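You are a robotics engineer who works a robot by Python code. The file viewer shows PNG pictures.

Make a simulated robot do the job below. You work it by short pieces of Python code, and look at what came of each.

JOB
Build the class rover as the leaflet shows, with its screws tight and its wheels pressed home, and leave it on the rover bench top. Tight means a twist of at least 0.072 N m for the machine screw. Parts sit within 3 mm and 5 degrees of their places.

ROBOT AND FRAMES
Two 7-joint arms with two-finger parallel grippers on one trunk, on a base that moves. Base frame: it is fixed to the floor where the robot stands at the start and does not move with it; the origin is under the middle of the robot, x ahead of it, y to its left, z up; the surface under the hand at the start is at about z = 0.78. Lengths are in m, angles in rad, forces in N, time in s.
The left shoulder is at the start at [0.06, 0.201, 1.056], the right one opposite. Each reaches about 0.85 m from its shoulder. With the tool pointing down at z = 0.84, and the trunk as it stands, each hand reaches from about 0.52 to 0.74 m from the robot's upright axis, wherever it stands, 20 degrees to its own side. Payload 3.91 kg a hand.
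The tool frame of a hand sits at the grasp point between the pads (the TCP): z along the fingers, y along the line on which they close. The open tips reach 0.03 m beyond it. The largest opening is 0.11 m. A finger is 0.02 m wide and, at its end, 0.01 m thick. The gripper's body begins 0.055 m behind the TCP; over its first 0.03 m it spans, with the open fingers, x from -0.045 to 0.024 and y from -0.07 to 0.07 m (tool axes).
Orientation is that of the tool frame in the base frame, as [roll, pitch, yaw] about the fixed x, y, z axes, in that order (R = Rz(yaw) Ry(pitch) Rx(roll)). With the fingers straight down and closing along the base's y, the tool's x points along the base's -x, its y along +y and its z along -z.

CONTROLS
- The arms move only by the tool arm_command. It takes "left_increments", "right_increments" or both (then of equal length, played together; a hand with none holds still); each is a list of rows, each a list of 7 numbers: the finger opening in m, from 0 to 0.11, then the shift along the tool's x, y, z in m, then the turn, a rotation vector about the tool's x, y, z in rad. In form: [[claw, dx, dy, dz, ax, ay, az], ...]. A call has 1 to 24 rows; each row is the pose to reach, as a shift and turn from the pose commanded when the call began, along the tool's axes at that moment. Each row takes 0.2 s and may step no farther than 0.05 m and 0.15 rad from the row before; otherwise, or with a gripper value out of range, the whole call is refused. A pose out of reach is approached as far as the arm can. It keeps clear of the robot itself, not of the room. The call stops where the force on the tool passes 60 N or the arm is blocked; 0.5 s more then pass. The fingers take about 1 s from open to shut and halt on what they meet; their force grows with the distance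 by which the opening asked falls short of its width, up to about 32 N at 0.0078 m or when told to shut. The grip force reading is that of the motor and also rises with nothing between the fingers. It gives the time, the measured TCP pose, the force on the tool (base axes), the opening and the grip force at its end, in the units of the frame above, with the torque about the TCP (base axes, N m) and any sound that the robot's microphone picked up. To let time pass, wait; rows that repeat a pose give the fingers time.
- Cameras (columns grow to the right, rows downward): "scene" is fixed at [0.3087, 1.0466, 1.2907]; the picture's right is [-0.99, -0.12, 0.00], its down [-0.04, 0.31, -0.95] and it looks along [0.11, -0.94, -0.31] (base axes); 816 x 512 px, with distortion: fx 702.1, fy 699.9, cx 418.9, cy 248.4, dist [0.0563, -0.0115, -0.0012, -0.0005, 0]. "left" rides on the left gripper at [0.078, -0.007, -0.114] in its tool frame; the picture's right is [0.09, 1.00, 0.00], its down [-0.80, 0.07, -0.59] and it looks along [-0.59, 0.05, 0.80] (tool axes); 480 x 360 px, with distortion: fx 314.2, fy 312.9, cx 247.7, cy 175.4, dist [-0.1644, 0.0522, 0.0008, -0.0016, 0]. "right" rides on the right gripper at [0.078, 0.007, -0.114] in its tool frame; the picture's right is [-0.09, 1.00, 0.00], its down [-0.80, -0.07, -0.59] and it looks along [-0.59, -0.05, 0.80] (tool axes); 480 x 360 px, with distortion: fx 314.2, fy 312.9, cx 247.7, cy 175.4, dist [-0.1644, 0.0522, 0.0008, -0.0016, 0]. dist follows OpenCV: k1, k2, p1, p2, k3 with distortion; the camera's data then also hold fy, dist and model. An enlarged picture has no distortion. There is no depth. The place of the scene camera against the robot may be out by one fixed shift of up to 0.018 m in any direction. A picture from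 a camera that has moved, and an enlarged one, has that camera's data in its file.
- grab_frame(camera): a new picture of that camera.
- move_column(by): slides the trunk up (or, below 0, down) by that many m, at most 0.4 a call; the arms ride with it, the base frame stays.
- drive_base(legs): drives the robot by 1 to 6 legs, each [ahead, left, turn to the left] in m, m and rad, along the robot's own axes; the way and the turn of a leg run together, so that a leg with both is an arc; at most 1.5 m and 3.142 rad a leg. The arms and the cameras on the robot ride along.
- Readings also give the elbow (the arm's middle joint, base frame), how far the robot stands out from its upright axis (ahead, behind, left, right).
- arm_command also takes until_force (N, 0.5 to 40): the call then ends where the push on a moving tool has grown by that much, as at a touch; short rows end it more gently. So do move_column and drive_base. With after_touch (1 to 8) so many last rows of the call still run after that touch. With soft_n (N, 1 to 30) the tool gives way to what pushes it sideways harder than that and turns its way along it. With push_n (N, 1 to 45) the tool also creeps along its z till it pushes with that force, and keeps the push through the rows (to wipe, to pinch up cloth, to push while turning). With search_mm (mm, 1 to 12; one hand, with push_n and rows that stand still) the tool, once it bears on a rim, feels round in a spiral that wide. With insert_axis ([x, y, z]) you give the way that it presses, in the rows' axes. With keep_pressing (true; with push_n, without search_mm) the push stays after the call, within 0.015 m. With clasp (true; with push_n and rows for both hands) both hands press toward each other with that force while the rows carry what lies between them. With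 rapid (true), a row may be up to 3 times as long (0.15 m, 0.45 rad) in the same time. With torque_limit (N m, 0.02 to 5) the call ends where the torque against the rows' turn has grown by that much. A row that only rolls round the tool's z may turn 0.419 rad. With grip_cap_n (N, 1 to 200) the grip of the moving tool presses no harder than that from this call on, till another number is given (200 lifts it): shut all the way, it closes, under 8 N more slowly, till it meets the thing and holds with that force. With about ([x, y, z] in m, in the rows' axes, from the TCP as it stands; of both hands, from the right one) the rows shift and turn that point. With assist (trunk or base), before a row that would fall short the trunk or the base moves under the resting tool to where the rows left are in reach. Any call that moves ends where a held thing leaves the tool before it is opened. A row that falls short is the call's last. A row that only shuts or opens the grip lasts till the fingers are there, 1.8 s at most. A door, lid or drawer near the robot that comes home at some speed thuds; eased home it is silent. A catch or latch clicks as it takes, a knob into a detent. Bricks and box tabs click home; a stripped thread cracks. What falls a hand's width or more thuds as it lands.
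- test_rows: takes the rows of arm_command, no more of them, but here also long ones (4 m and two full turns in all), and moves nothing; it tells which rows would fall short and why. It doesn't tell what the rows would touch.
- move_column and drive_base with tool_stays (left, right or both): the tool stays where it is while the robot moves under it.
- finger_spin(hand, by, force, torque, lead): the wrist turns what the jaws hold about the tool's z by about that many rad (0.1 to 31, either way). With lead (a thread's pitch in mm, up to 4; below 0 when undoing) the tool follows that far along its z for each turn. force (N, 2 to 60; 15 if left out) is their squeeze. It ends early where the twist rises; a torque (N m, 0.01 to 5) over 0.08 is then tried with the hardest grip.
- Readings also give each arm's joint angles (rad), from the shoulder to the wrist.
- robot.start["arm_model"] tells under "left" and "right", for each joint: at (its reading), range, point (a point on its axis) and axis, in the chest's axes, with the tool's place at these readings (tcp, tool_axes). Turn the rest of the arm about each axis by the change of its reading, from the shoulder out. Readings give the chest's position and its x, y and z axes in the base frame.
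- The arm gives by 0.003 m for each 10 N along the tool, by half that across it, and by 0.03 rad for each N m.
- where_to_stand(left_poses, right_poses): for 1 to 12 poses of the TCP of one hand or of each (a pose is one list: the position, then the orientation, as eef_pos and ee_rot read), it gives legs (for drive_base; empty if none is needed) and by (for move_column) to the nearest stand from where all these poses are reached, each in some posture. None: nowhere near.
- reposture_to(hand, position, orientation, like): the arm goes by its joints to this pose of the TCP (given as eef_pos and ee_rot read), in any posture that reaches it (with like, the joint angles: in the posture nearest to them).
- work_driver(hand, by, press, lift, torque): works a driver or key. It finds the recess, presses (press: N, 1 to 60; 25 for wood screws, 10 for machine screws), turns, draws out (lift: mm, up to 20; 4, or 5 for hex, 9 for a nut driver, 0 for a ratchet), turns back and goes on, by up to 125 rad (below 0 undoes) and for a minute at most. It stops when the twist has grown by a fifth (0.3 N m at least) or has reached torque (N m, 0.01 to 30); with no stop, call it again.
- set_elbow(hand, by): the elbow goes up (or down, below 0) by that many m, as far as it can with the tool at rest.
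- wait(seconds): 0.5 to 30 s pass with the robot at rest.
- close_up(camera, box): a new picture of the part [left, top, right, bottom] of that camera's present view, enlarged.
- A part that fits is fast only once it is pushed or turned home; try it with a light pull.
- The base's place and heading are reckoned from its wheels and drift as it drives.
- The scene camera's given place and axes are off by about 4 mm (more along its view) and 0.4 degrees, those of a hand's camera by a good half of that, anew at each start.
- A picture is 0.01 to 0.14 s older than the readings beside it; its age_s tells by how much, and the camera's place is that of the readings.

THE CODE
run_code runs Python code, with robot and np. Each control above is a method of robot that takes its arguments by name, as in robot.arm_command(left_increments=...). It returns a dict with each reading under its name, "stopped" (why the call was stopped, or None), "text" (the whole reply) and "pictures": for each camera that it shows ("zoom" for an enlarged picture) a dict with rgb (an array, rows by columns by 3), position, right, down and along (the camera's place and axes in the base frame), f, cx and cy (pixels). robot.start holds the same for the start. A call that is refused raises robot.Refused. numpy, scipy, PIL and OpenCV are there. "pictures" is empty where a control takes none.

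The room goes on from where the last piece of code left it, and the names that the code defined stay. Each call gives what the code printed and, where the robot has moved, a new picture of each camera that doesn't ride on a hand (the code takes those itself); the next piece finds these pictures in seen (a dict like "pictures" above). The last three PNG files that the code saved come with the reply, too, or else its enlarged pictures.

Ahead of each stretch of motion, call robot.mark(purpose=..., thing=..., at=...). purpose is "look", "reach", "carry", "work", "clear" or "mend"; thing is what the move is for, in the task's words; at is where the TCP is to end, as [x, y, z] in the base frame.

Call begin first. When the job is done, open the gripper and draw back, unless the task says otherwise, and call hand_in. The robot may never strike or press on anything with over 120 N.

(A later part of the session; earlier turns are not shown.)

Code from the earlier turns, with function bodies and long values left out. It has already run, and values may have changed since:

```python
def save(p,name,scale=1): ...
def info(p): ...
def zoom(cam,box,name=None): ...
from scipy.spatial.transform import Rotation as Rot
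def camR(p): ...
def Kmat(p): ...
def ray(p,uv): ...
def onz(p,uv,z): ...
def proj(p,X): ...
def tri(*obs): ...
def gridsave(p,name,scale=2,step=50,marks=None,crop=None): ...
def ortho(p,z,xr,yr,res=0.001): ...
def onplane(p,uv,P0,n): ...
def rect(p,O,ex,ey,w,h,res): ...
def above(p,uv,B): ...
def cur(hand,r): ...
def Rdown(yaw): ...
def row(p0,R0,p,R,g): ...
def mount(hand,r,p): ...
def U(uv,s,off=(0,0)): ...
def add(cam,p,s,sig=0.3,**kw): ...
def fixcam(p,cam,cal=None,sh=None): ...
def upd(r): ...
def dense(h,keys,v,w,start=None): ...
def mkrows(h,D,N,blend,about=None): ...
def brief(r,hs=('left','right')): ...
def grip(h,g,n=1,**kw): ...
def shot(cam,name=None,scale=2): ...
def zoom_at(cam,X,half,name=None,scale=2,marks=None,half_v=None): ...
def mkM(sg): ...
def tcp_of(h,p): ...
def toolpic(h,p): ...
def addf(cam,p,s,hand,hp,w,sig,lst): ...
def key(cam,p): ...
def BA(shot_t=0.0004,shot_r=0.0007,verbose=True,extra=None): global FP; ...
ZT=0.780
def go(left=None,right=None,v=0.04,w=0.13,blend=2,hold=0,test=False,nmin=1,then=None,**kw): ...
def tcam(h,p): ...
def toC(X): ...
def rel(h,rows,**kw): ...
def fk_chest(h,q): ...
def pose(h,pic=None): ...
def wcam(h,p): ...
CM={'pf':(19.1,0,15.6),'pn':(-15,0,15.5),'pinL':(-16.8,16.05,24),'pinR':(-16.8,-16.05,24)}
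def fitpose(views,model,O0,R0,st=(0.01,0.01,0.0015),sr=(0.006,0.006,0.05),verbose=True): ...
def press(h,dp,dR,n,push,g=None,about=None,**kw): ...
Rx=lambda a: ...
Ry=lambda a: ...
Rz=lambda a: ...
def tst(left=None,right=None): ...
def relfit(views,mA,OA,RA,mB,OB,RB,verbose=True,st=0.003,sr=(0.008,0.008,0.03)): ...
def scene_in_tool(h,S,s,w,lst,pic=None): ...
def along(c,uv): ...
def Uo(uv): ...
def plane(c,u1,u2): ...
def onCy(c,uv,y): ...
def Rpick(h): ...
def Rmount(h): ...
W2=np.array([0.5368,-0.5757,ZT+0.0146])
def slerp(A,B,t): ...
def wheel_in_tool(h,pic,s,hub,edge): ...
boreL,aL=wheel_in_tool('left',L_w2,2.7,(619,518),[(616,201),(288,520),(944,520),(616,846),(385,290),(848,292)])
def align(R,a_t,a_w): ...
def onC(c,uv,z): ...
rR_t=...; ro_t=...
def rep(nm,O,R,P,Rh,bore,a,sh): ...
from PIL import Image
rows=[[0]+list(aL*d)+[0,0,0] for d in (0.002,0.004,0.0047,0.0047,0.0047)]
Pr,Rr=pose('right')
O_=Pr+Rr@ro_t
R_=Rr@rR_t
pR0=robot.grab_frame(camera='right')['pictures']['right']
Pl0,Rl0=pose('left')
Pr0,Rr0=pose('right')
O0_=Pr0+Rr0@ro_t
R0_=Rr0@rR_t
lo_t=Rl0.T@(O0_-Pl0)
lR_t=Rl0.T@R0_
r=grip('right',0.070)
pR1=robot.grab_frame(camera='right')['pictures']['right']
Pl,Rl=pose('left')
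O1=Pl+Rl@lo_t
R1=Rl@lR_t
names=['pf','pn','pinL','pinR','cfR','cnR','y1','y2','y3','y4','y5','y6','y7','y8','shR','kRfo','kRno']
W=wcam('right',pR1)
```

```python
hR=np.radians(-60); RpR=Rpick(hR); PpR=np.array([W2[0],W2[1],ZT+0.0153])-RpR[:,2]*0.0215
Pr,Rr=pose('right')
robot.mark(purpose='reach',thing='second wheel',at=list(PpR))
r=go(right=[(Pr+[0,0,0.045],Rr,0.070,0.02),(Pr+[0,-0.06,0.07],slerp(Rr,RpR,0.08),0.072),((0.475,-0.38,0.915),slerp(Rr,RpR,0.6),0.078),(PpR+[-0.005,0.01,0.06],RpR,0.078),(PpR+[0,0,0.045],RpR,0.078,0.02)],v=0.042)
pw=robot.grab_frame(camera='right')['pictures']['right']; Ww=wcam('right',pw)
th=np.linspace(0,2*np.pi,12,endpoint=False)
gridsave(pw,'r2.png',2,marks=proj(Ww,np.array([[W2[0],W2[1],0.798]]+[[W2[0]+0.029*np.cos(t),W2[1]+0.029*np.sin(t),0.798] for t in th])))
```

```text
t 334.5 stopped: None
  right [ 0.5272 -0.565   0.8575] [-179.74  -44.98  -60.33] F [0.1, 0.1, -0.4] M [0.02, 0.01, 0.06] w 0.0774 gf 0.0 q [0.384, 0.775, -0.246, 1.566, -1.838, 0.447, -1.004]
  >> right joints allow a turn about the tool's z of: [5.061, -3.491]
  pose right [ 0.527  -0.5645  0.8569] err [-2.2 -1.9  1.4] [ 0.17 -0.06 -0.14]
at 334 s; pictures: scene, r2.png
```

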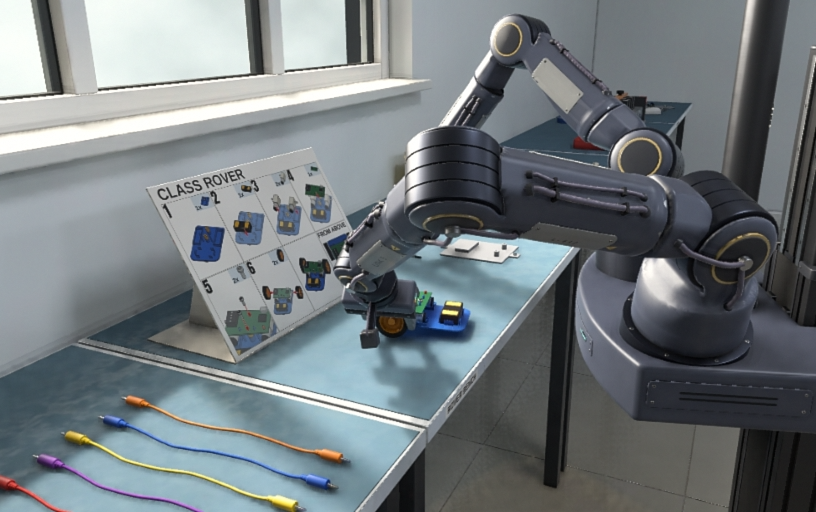

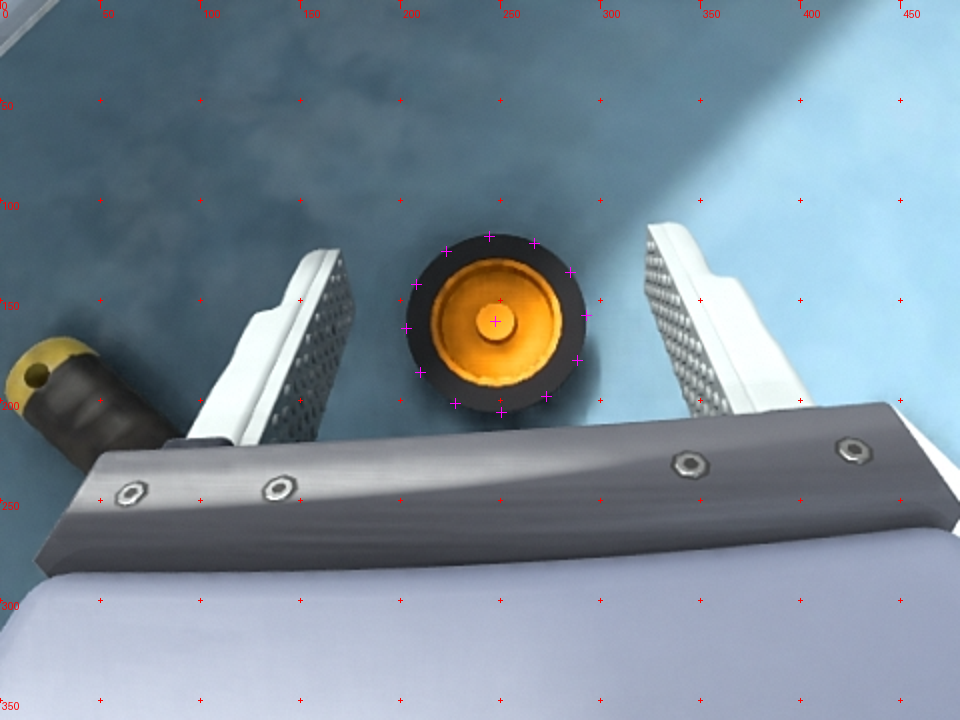

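```python
hub=onz(Ww,U((495.5,321.5),2),0.797); print('hub',hub, 'handle end',onz(Ww,U((45,365),2),0.80))
PpR=np.array([hub[0],hub[1],ZT+0.0153])-RpR[:,2]*0.0215
r=go(right=[(PpR+[0,0,0.02],RpR,0.076,0.012),(PpR,RpR,0.072,0.007)],blend=1,until_force=8)
pw2=robot.grab_frame(camera='right')['pictures']['right']; gridsave(pw2,'r3.png',2)
P,R=pose('right'); print('wheel centre in tool',R.T@(np.array([hub[0],hub[1],0.789])-P)*1000)
```

```text
hub [ 0.5371 -0.576   0.797 ] handle end [ 0.6753 -0.4926  0.8   ]
t 337.1 stopped: None
  right [ 0.5303 -0.5627  0.8084] [179.51 -44.86 -59.87] F [0.1, 0.3, 0.1] M [0.01, 0.0, 0.01] w 0.0754 gf 0.1 q [0.417, 0.892, -0.232, 1.522, -1.981, 0.471, -0.841]
  >> right joints allow a turn about the tool's z of: [4.887, -3.491]
  pose right [ 0.5303 -0.5623  0.8087] err [ 0.9  0.5 -1.8] [-0.07  0.32 -0.21]
wheel centre in tool [-3.1512  0.8167 24.6691]
at 337 s; pictures: scene, r3.png
```

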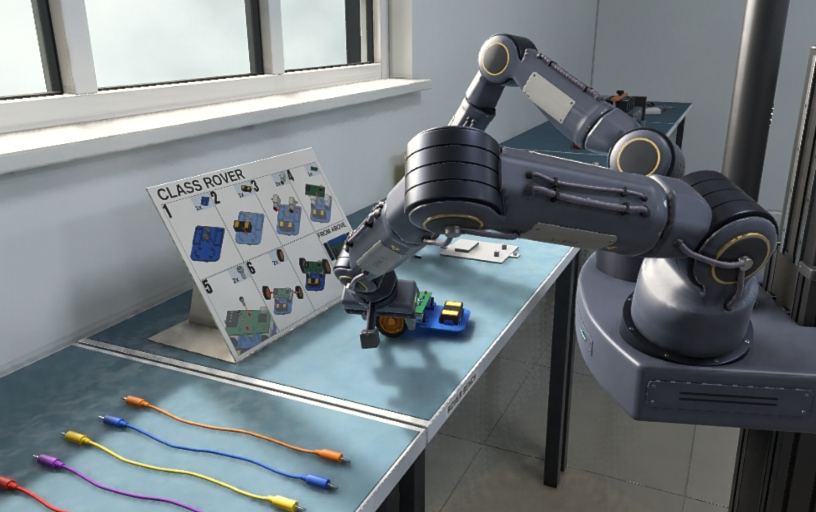

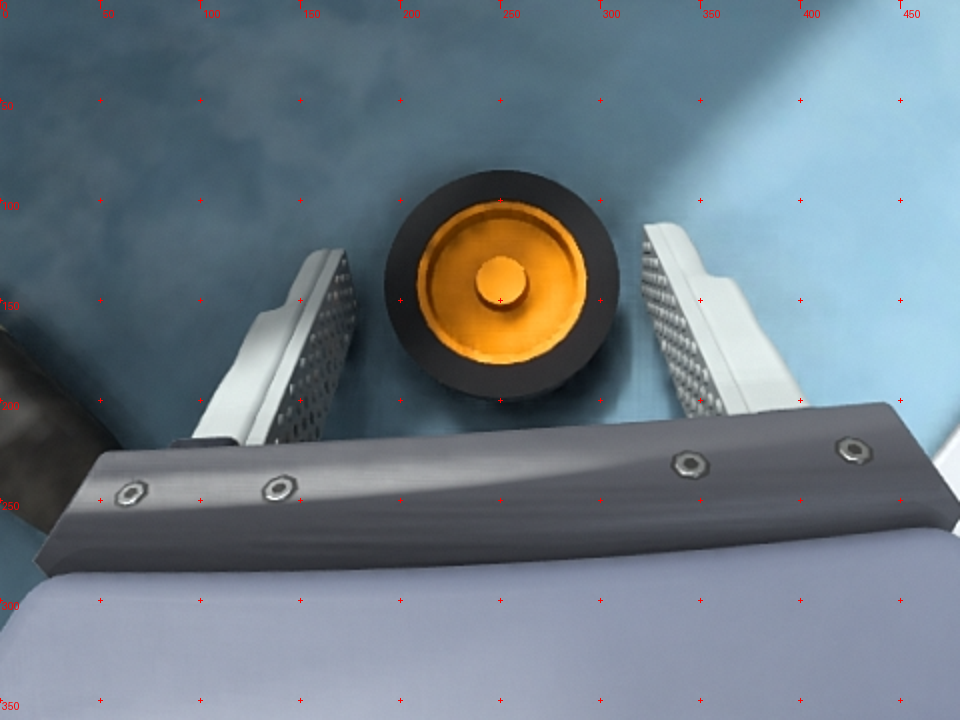

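```python
P,R=pose('right'); d=list(R.T@np.array([0,0,0.0013]))
r=rel('right',[[0.068]+d+[0,0,0],[0.0]+d+[0,0,0]])
pw3=robot.grab_frame(camera='right')['pictures']['right']
P,R=pose('right'); print(P)
zw=zoom('right',[170,75,330,205]); gridsave(zw,'r4.png',2); print(zw['rgb'].shape)
```

```text
t 338.2 stopped: None
  right [ 0.5293 -0.5627  0.8088] [179.62 -45.26 -59.93] F [-0.4, 0.5, 0.6] M [0.02, -0.01, 0.02] w 0.0571 gf 32.2 q [0.417, 0.892, -0.232, 1.525, -1.99, 0.473, -0.833]
  >> right joints allow a turn about the tool's z of: [4.887, -3.491]
[ 0.5295 -0.5621  0.8092]
(358, 480, 3)
at 338 s; pictures: scene, r4.png
```

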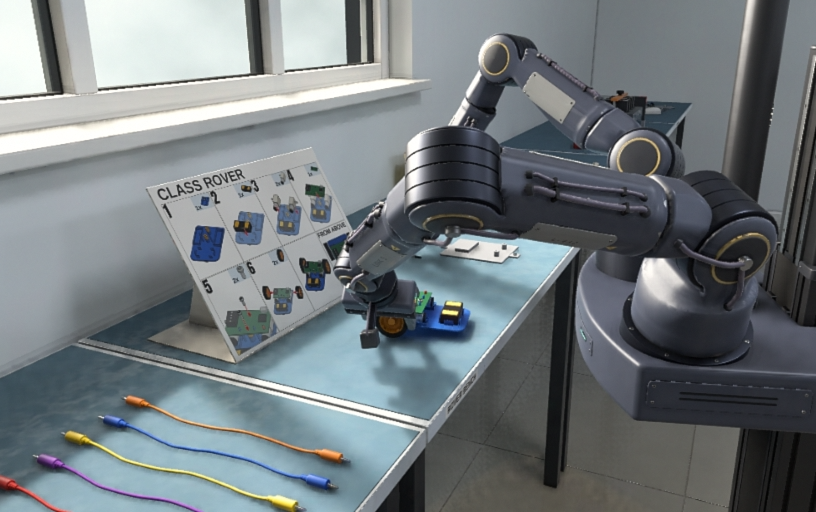

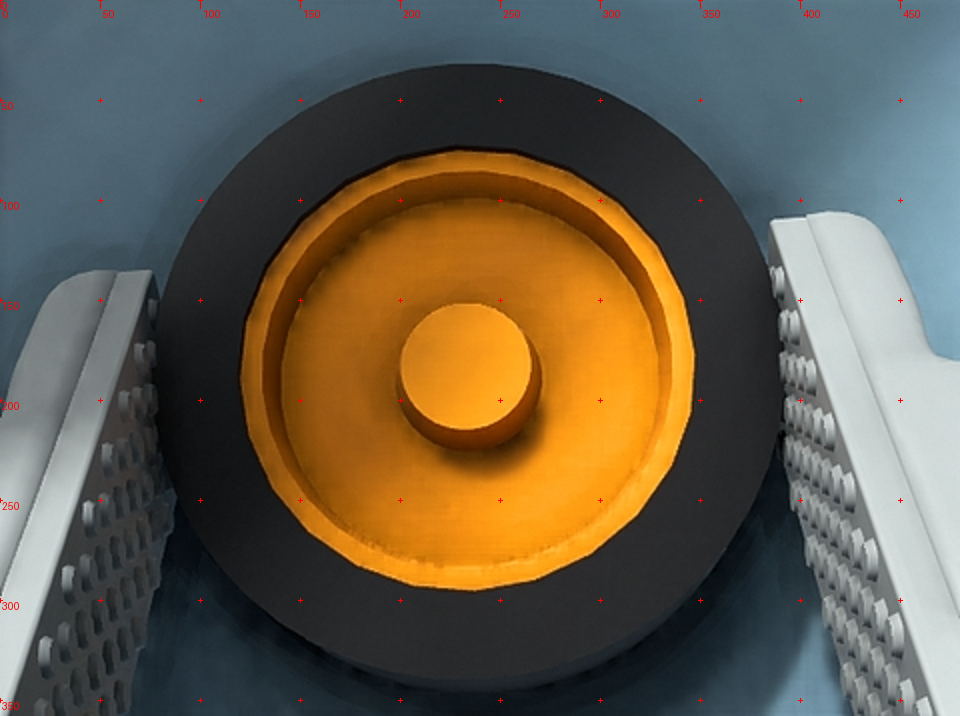

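```python
import cv2
img=zw['rgb'].astype(float)
org=((img[...,0]-img[...,2])>50).astype(np.uint8)
cs,_=cv2.findContours(org,cv2.RETR_EXTERNAL,cv2.CHAIN_APPROX_NONE); c=max(cs,key=len)[:,0,:].astype(float)
edge=[(2*u+0.5,2*v+0.5) for u,v in c[::12]]
b1,aR=wheel_in_tool('right',zw,2,(466,366),edge); print(b1*1000)
# tyre outline on the upper side
g=img.sum(2); pts=[]
for t in np.radians(np.arange(205,336,10)):
    rr=np.arange(135,175,0.25); uu=234+rr*np.cos(t); vv=185+rr*np.sin(t)
    val=cv2.remap(g.astype(np.float32),uu.astype(np.float32)[None],vv.astype(np.float32)[None],cv2.INTER_LINEAR)[0]
    k=np.argmax(np.gradient(cv2.GaussianBlur(val[None],(9,1),2)[0])); pts.append((2*uu[k]+0.5,2*vv[k]+0.5))
pts+=[(300,627),(380,665),(470,679),(560,666),(650,621)]
b2,_=wheel_in_tool('right',zw,2,(466,366),pts); print(b2*1000)
boreR=(b1+b2)/2
Pl,Rl=pose('left'); O1=Pl+Rl@lo_t; R1=Rl@lR_t; ex,ey,ez=R1.T
yc2=np.arctan2(-ey[0],ey[1]); print('rover',O1,np.degrees(yc2))
RmR=align(Rmount(yc2+np.pi/2),aR,ey)
shR=O1+R1@np.array(CM['shR'])/1000
PmR=shR-ey*0.010-RmR@boreR; print('shR',shR,'PmR',PmR, RmR)
Pr,Rr=pose('right')
path=[(Pr+[0,0,0.04],Rr,0,0.02),((0.485,-0.47,0.895),slerp(Rr,RmR,0.3),0),((0.46,-0.30,0.885),slerp(Rr,RmR,0.8),0),(PmR-ey*0.025+[0,0,0.01],RmR,0),(PmR,RmR,0,0.012)]
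print(tst(right=[k[:3] for k in path]))
go(right=path,test=True)
```

```text
radius 0.020743358436827355 centre [ 2.8917  0.152  18.8287] hub [ 3.1068  0.1256 19.0447] axis [-0.709  -0.0046  0.7052]
[-9.7622  0.0555 31.6308]
radius 0.02909248858595278 centre [ 3.22    0.4064 19.1604] hub [ 3.1068  0.1256 19.0447] axis [-0.709  -0.0046  0.7052]
[-9.5981  0.1826 31.7966]
rover [ 0.4557 -0.098   0.8072] -4.354391766363908
shR [ 0.4711 -0.1593  0.8128] PmR [ 0.4683 -0.1986  0.8282] [[-0.0502 -0.9975  0.0507]
 [-0.7019  0.0713  0.7087]
 [-0.7105 -0.     -0.7037]]
every row is in reach
TEST 20 rows: every row is in reach
at 338 s; pictures: scene
```

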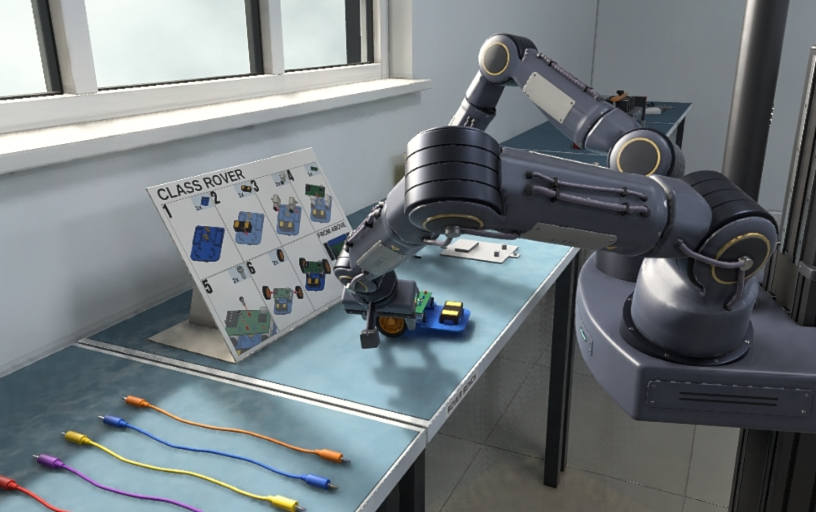

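```python
robot.mark(purpose='carry',thing='second wheel',at=list(PmR))
Pv=PmR-ey*0.008+[0,0,0.056]
path=[(Pr+[0,0,0.04],Rr,0,0.02),((0.49,-0.48,0.895),slerp(Rr,RmR,0.3),0),((0.462,-0.31,0.895),slerp(Rr,RmR,0.8),0),(Pv,RmR,0,0.03)]
r=go(right=path)
pv=robot.grab_frame(camera='right')['pictures']['right']; Wv=wcam('right',pv)
Pl,Rl=pose('left'); O1=Pl+Rl@lo_t; R1=Rl@lR_t
names=['cfR','cnR','y1','y2','shR','kRfo','kRno','tR1','tR2']
MK=np.array([O1+R1@np.array(CM[k])/1000 for k in names])
gridsave(pv,'r5.png',2,marks=proj(Wv,MK)); print(proj(Wv,MK))
```

```text
t 342.9 stopped: None
  right [ 0.4691 -0.2065  0.8847] [179.97  45.26 -94.08] F [-0.2, -0.1, -0.4] M [0.0, -0.02, 0.0] w 0.0571 gf 32.0 q [0.768, 0.775, 0.572, 1.721, 0.058, 0.826, -1.869]
  >> right joints allow a turn about the tool's z of: [5.585, -1.92]
  pose right [ 0.4682 -0.2074  0.8841] err [ 0.4 -0.8  0. ] [-0.08  0.05  0.11]
[[232.4198  98.8835]
 [317.6836  89.6401]
 [353.105   90.2702]
 [386.3165  87.4677]
 [245.6443  71.5638]
 [223.8538  75.5227]
 [326.1839  64.6263]
 [359.7043  75.1919]
 [380.4235  73.5468]]
at 343 s; pictures: scene, r5.png
```

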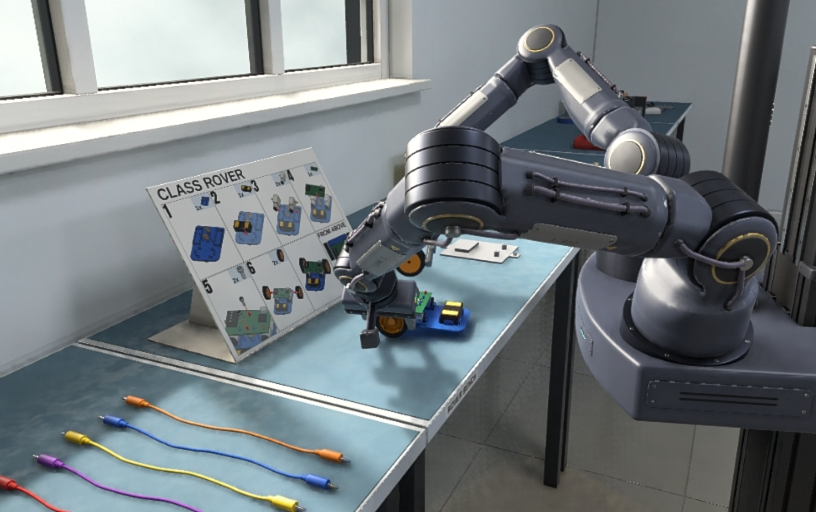

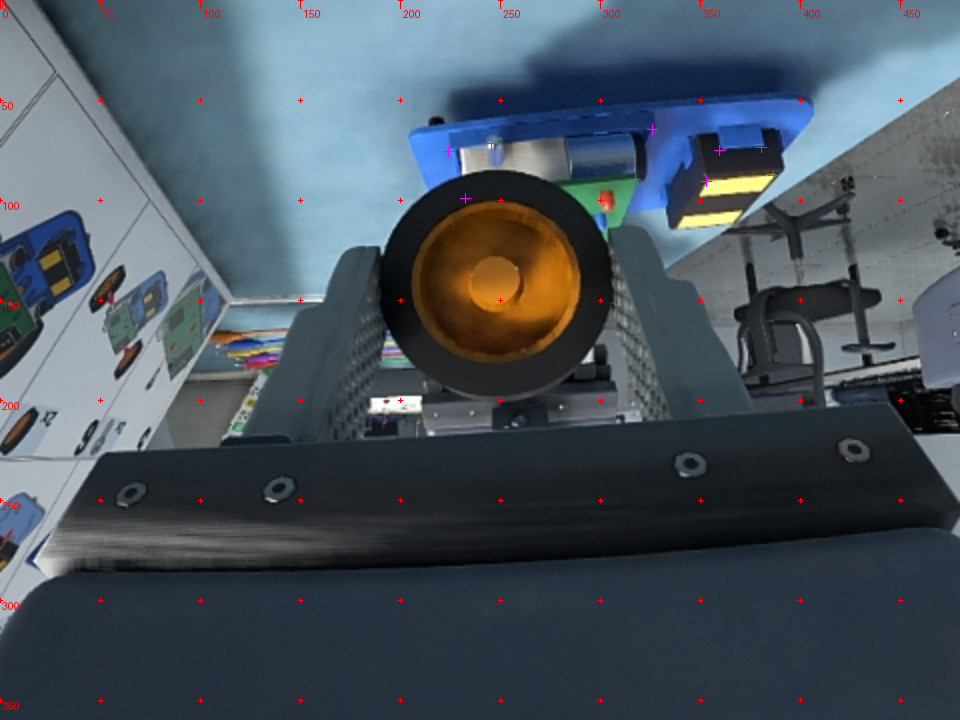

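```python
zs=zoom('right',[207,42,287,102]); Ws=wcam('right',zs)
shR=O1+R1@np.array(CM['shR'])/1000
gridsave(zs,'r6.png',2,marks=proj(Ws,np.array([shR,shR+ey*0.008])))
print(proj(Ws,np.array([shR,shR+ey*0.008]))*2)
zw2=zoom('right',[170,75,330,205]); Tw=tcam('right',zw2)
gridsave(zw2,'r7.png',2,marks=proj(Tw,np.array([boreR-aR*0.017])))
zsc=zoom_at('scene',np.array([0.465,-0.12,0.84]),60,'s1.png',1)
```

```text
[[463.4841 360.8905]
 [471.5781 427.1059]]
at 343 s; pictures: r6.png, r7.png, s1.png
```

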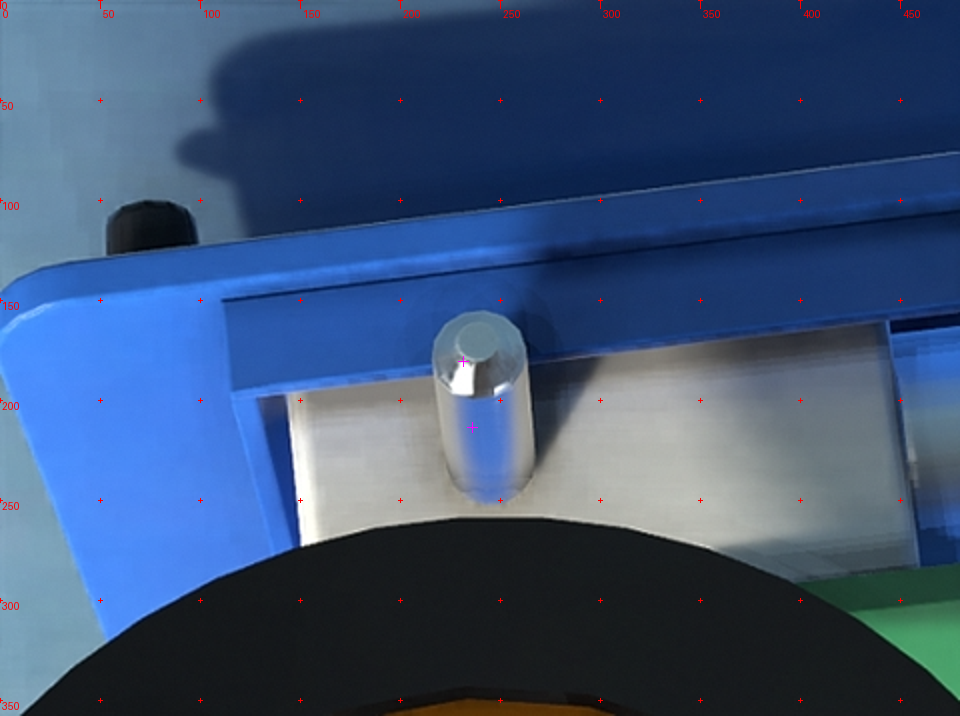

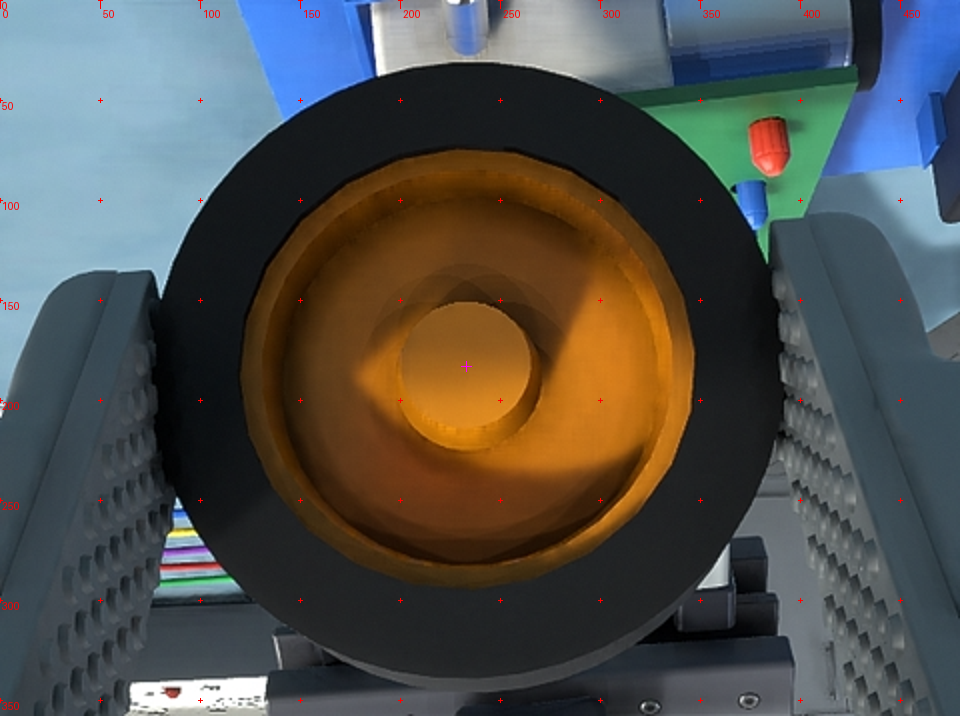

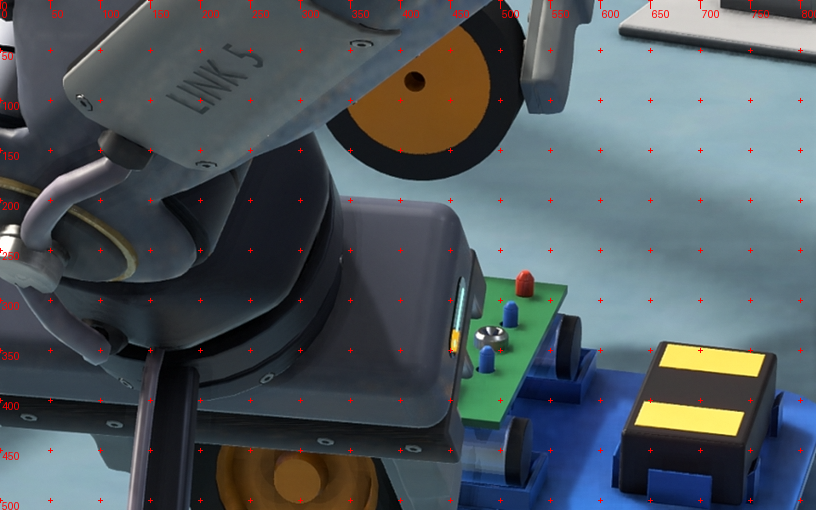

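```python
ex,ey,ez=R1.T
tip=onplane(Ws,U((476,341),2),shR,ey); base=onplane(Ws,U((489,460),2),shR+ey*0.0145,ey)
print('tip-shR',R1.T@(tip-shR)*1000,'base',R1.T@(base-shR)*1000)
shA=shR+0.8*(tip-shR)
RmR=align(Rmount(np.arctan2(-ey[0],ey[1])+np.pi/2),aR,ey)
PmR=shA-ey*0.006-RmR@boreR; print(PmR)
r=go(right=[(PmR-ey*0.006+[0,0,0.018],RmR,0,0.014),(PmR-ey*0.002+[0,0,0.004],RmR,0,0.007),(PmR,RmR,0,0.004)],blend=1,hold=1)
P,R=pose('right'); print('bore-shaft',R1.T@(P+R@boreR-shA)*1000,'axis',R1.T@R@aR)
pv2=robot.grab_frame(camera='right')['pictures']['right']; gridsave(pv2,'r8.png',2)
```

```text
tip-shR [-0.8026 -0.     -1.1424] base [-0.7684 14.5    -1.059 ]
[ 0.4682 -0.1945  0.8272]
t 344.8 stopped: None
  right [ 0.4662 -0.1934  0.8274] [179.97  45.26 -94.14] F [0.0, -0.8, -0.2] M [0.04, 0.0, 0.0] w 0.0571 gf 32.1 q [0.757, 0.911, 0.534, 1.716, 0.016, 0.71, -1.908]
  >> right joints allow a turn about the tool's z of: [5.76, -1.92]
  pose right [ 0.4667 -0.1938  0.8276] err [-1.5  0.7  0.4] [-0.04  0.05  0.03]
bore-shaft [-1.5686 -5.3992  0.3895] axis [-0.0006  1.     -0.0007]
at 345 s; pictures: scene, r8.png
```

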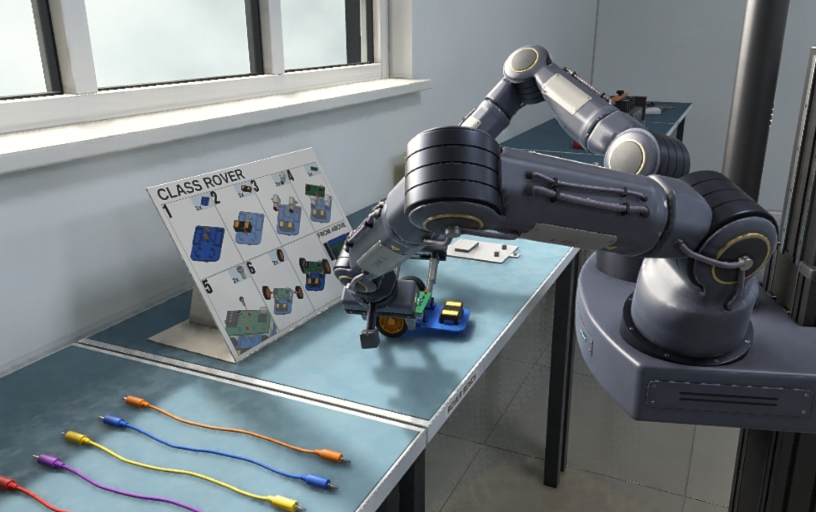

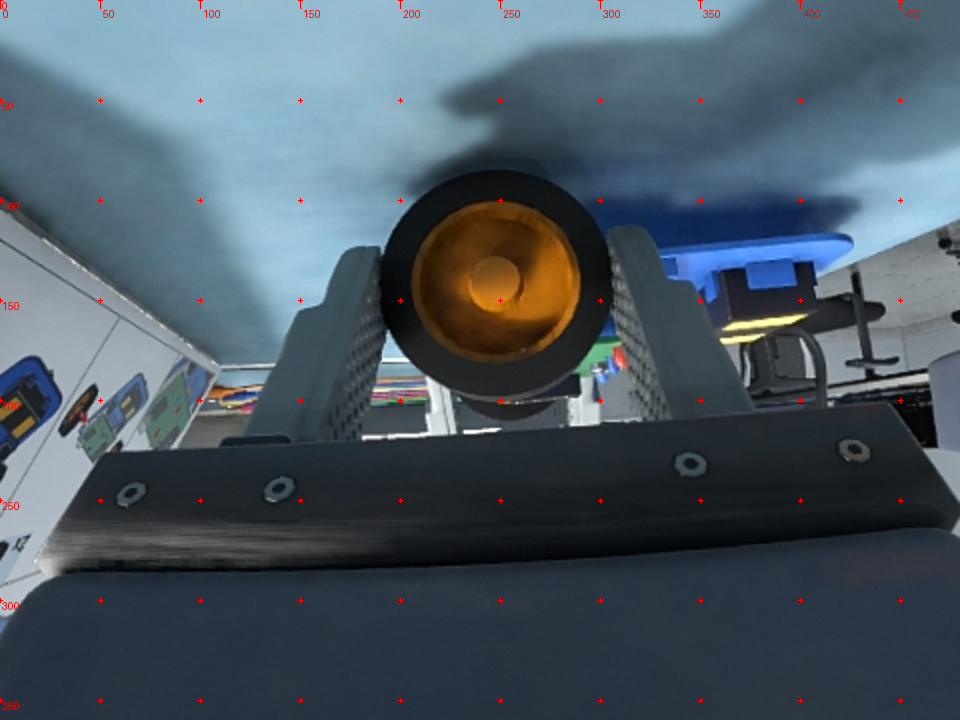

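```python
O2=O1+(shA-shR)
names=['pinL','pinR','y1','y2','y3','y4','tR1','tR2','cnR']
MK=np.array([O2+R1@np.array(CM[k])/1000 for k in names])
za=zoom('right',[280,110,420,215]); Wa=wcam('right',za); gridsave(za,'r9.png',2,marks=proj(Wa,MK)); print(dict(zip(names,np.round(proj(Wa,MK)*2,1).tolist())))
gridsave(zw2,'r7.png',2,marks=proj(dict(Ws,**{k:tcam('right',zw2)[k] for k in ('f','cx','cy')},rgb=zw2['rgb']),MK))
print({k:v for k,v in Ws.items() if k!='rgb'}); print({k:v for k,v in Wv.items() if k!='rgb'})
im=Image.fromarray(pv['rgb']).crop((280,30,420,135)).resize((980,735),Image.BICUBIC)
from PIL import ImageDraw
dr=ImageDraw.Draw(im)
for u,v in proj(Wv,MK):
    x=(u+0.5-280)*7; y=(v+0.5-30)*7; dr.line([x-8,y,x+8,y],fill='magenta'); dr.line([x,y-8,x,y+8],fill='magenta')
im.save('r10.png')
```

```text
{'pinL': [136.8, 542.5], 'pinR': [170.8, 510.8], 'y1': [571.0, 339.5], 'y2': [828.9, 311.1], 'y3': [764.9, 342.1], 'y4': [525.0, 368.4], 'tR1': [627.3, 234.2], 'tR2': [789.4, 216.1], 'cnR': [313.5, 391.7]}
{'position': array([ 0.452 , -0.3448,  0.9091]), 'right': array([-0.9897,  0.1283,  0.0632]), 'down': array([0.0813, 0.1414, 0.9866]), 'along': array([ 0.1177,  0.9816, -0.1504]), 'f': 1752.7, 'cx': 243.1, 'cy': 773.3, 'age_s': 0.037}
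{'position': array([ 0.452 , -0.3448,  0.9091]), 'right': array([-0.9897,  0.1283,  0.0632]), 'down': array([0.0813, 0.1414, 0.9866]), 'along': array([ 0.1177,  0.9816, -0.1504]), 'f': 314.2, 'cx': 247.7, 'cy': 175.4, 'fy': 312.9, 'dist': array([-0.1644,  0.0522,  0.0008, -0.0016,  0.    ]), 'model': 'radial', 'age_s': 0.037}
at 345 s; pictures: r9.png, r7.png, r10.png
```

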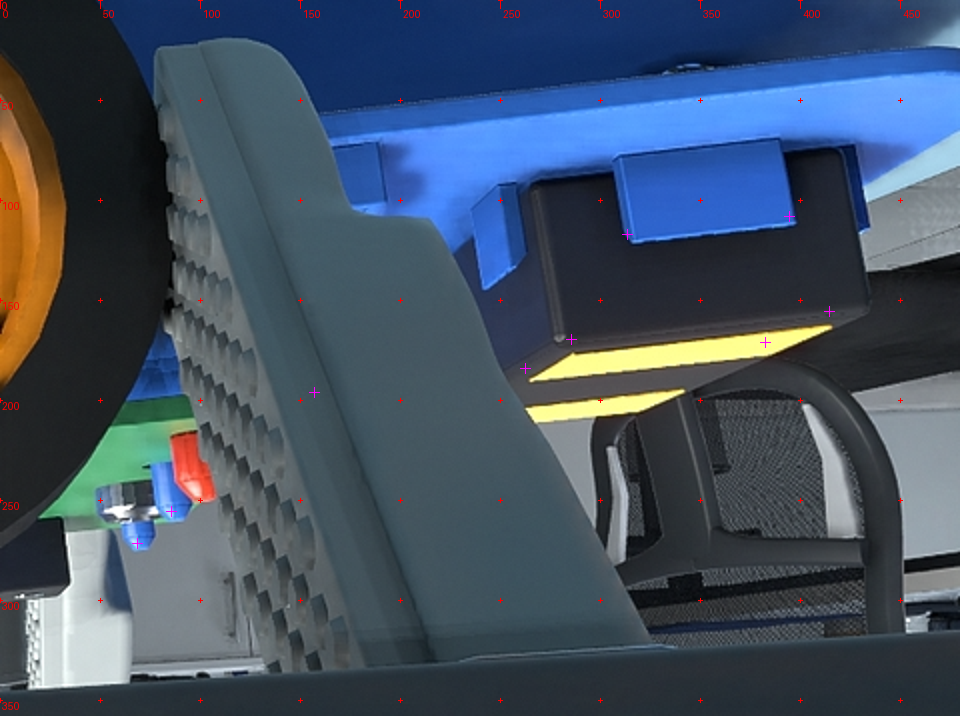

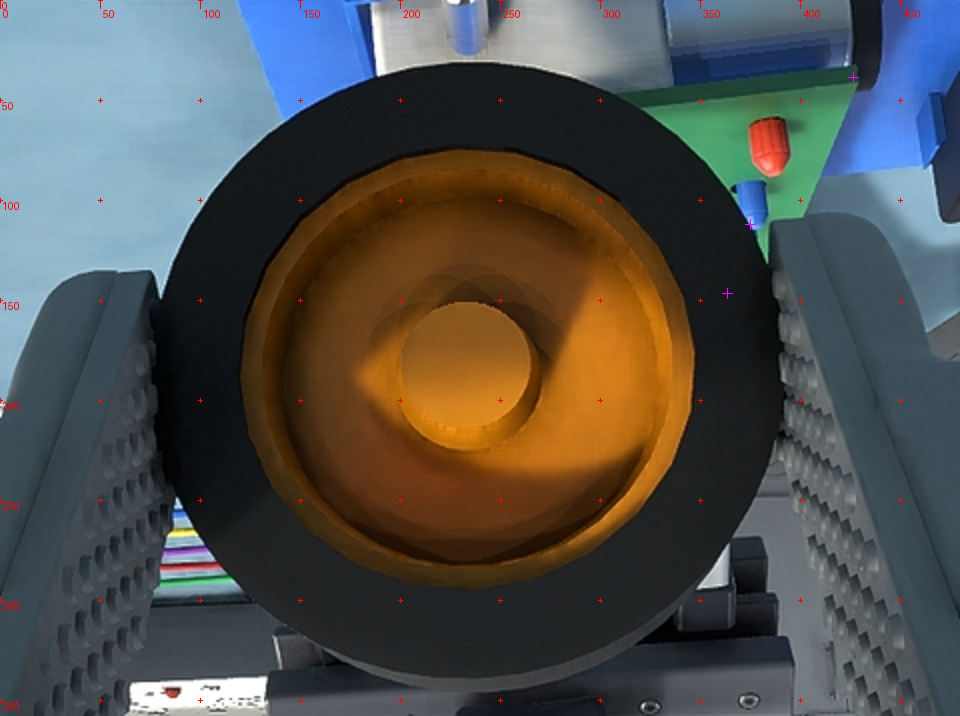

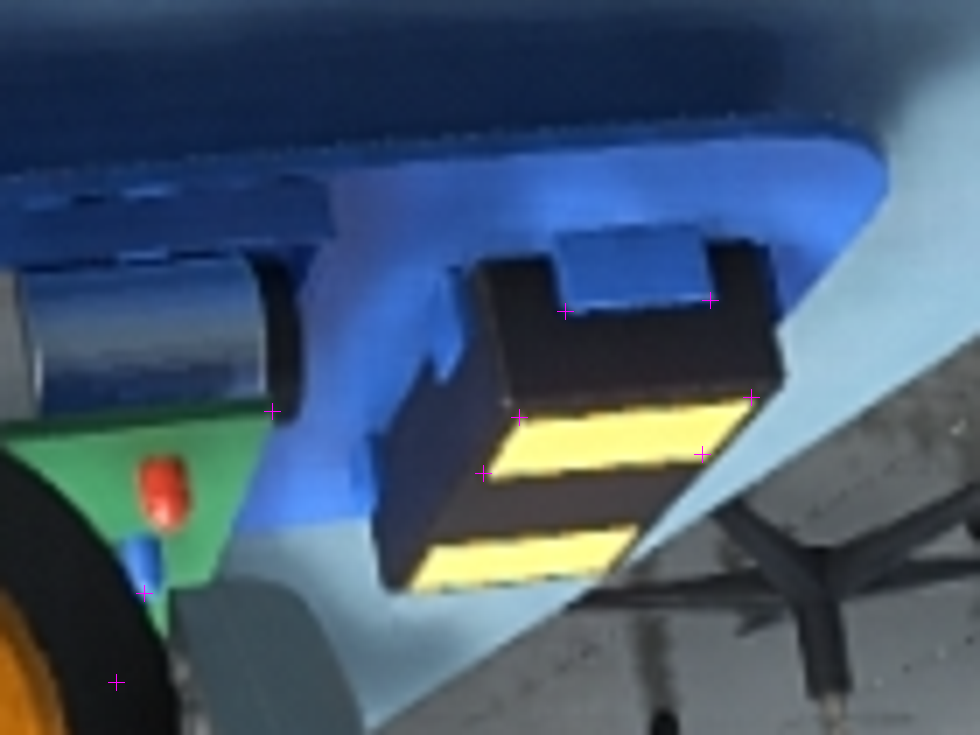

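```python
shB=shA+ez*0.0005-ex*0.00016
Pg=shB-ey*0.0028-RmR@boreR
r=go(right=[(Pg,RmR,0,0.0015)],blend=1,hold=1)
P,R=pose('right'); print('bore-shaft',R1.T@(P+R@boreR-shB)*1000,'axis',R1.T@R@aR)
za2=zoom('right',[280,110,420,215]); Wa2=wcam('right',za2); gridsave(za2,'r9.png',2,marks=proj(Wa2,MK)); print(dict(zip(names,np.round(proj(Wa2,MK)*2,1).tolist())))
```

```text
t 345.7 stopped: None
  right [ 0.4681 -0.1909  0.8298] [-179.97   45.26  -94.08] F [1.1, -0.6, 0.1] M [0.02, -0.01, -0.03] w 0.0571 gf 32.3 q [0.75, 0.911, 0.534, 1.712, 0.016, 0.71, -1.902]
  >> right joints allow a turn about the tool's z of: [5.76, -1.92]
  pose right [ 0.4689 -0.1917  0.8295] err [ 0.6 -0.5  1.7] [-0.07  0.03  0.05]
bore-shaft [ 0.6438 -3.2117  1.659 ] axis [-0.0009  1.     -0.0012]
{'pinL': [153.4, 525.0], 'pinR': [190.3, 490.4], 'y1': [595.4, 316.5], 'y2': [855.9, 287.8], 'y3': [789.4, 320.8], 'y4': [547.3, 347.3], 'tR1': [652.8, 209.7], 'tR2': [816.6, 191.4], 'cnR': [337.9, 366.4]}
at 346 s; pictures: scene, r9.png
```

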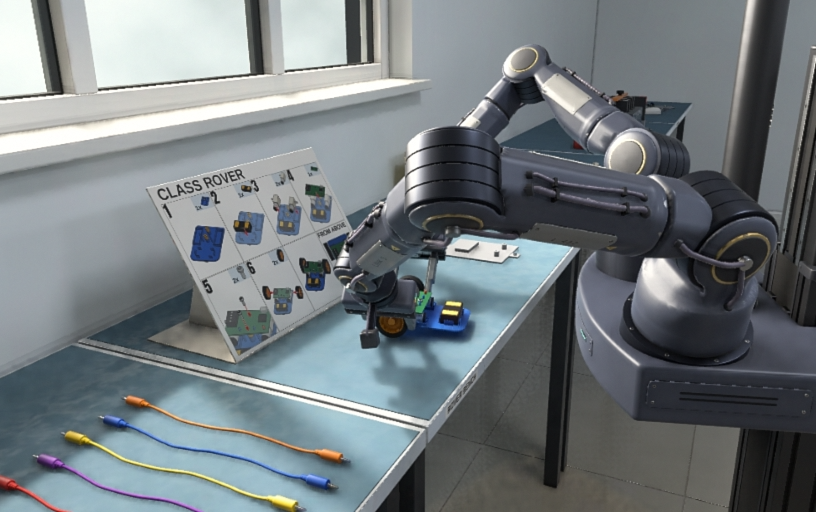

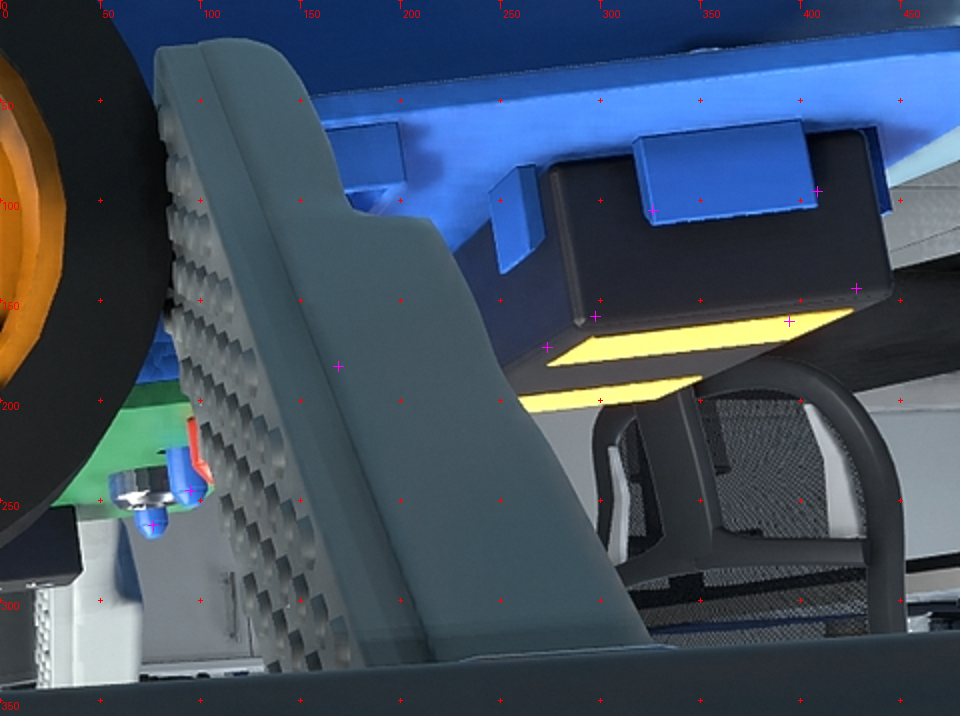

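```python
robot.mark(purpose='work',thing='second wheel: press onto the right shaft',at=list(P+ey*0.012))
P,R=pose('right')
r=go(right=[(P+ey*0.001-ez*0.0008,R,0,0.0012),(P+ey*0.020-ez*0.0008,R,0,0.0015)],blend=1,until_force=8)
brief(r,('left',))
P,R=pose('right'); Pl,Rl=pose('left'); On=Pl+Rl@lo_t; Rn=Rl@lR_t
print('bore-shaft',Rn.T@(P+R@boreR-(On+Rn@(R1.T@(shB-O1))))*1000,'axis',Rn.T@R@aR)
za3=zoom('right',[280,110,420,215]); gridsave(za3,'r9.png',2)
```

```text
t 349.1 stopped: stopped in row 15 (right hand): the force on the tool changed by as much as was asked; the commanded pose now lies on the row's line, as far along as the tool got
  right [ 0.4705 -0.1785  0.8286] [-179.97   45.26  -94.08] F [0.1, -0.5, -1.2] M [0.03, -0.02, 0.04] w 0.0571 gf 32.1 q [0.724, 0.922, 0.534, 1.723, 0.016, 0.681, -1.883]
  >> right joints allow a turn about the tool's z of: [5.76, -1.92] | heard: snap | stopped in row 15 (right hand): the force on the tool changed by as much as was asked; the commanded pose now lies on the row's line, as far along as the tool got
  pose right [ 0.4707 -0.1786  0.8282] err [ 0.3 -6.8 -0.6] [ 0.04 -0.01 -0.03]
t 349.1 stopped: stopped in row 15 (right hand): the force on the tool changed by as much as was asked; the commanded pose now lies on the row's line, as far along as the tool got
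  left [ 0.4809 -0.0171  0.8283] [-179.62   44.52   85.83] F [-0.5, 0.6, -2.1] M [-0.03, 0.03, 0.0] w 0.0571 gf 31.8 q [0.367, 1.171, 0.672, 1.635, -0.37, 0.543, -1.349]
  >> right joints allow a turn about the tool's z of: [5.76, -1.92] | heard: snap | stopped in row 15 (right hand): the force on the tool changed by as much as was asked; the commanded pose now lies on the row's line, as far along as the tool got
bore-shaft [1.2235 8.4142 0.9359] axis [ 0.0014  1.     -0.0061]
at 349 s; pictures: scene, r9.png
```

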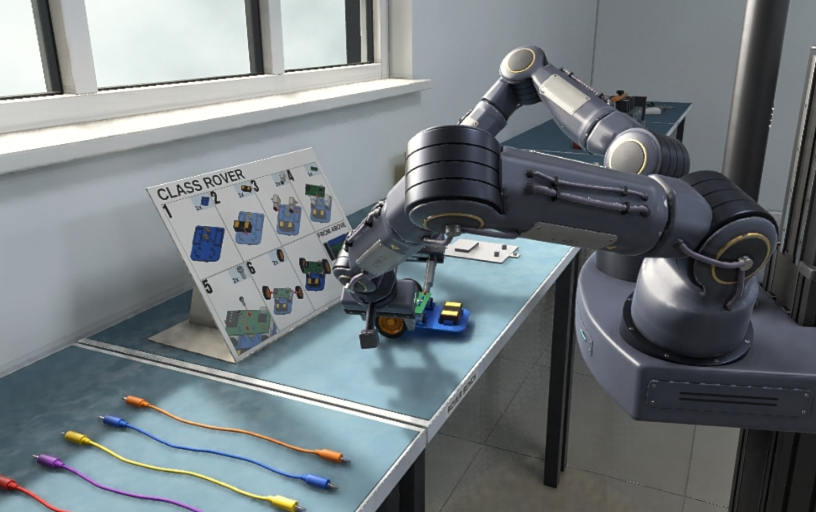

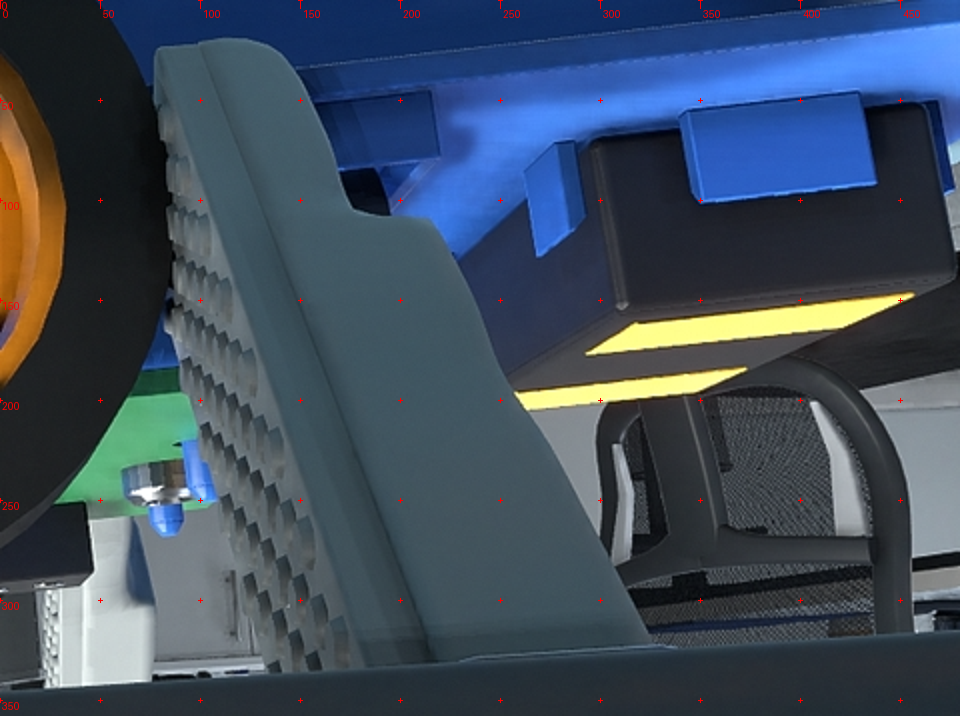

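```python
robot.mark(purpose='work',thing='second wheel: light pull check',at=list(P-ey*0.003))
rows=[[0]+list(-aR*d)+[0,0,0] for d in (0.002,0.004,0.006,0.006,0.006,0.006)]
r=rel('right',rows); brief(r,('left',)); print(r.get('left_mean force'),r.get('right_mean force'))
P,R=pose('right'); Pl,Rl=pose('left'); On=Pl+Rl@lo_t; Rn=Rl@lR_t
print('bore-shaft',Rn.T@(P+R@boreR-(On+Rn@(R1.T@(shB-O1))))*1000,'axis',Rn.T@R@aR)
print('bore to bore',np.linalg.norm(P+R@boreR-Pl-Rl@boreL)*1000, P+R@boreR, Pl+Rl@boreL)
za4=zoom('right',[280,110,420,215]); gridsave(za4,'r9.png',2)
```

```text
t 350.4 stopped: None
  right [ 0.4698 -0.1822  0.828 ] [180.02  45.38 -94.08] F [0.7, 6.3, -1.6] M [0.02, -0.05, -0.02] w 0.0571 gf 32.1 q [0.733, 0.922, 0.536, 1.721, 0.016, 0.688, -1.89]
  >> right joints allow a turn about the tool's z of: [5.76, -1.92]
t 350.4 stopped: None
  left [ 0.4812 -0.0193  0.8277] [-179.79   44.58   85.77] F [-0.1, -6.1, -0.1] M [-0.02, 0.02, 0.01] w 0.0571 gf 31.9 q [0.363, 1.175, 0.674, 1.637, -0.37, 0.539, -1.347]
  >> right joints allow a turn about the tool's z of: [5.76, -1.92]
[-0.49, -5.6, -1.41] [0.71, 5.7, -1.01]
bore-shaft [0.003  8.0822 0.296 ] axis [ 0.0014  1.     -0.0005]
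bore to bore 103.00375175556937 [ 0.4717 -0.1521  0.8123] [ 0.4794 -0.0494  0.8128]
at 350 s; pictures: scene, r9.png
```

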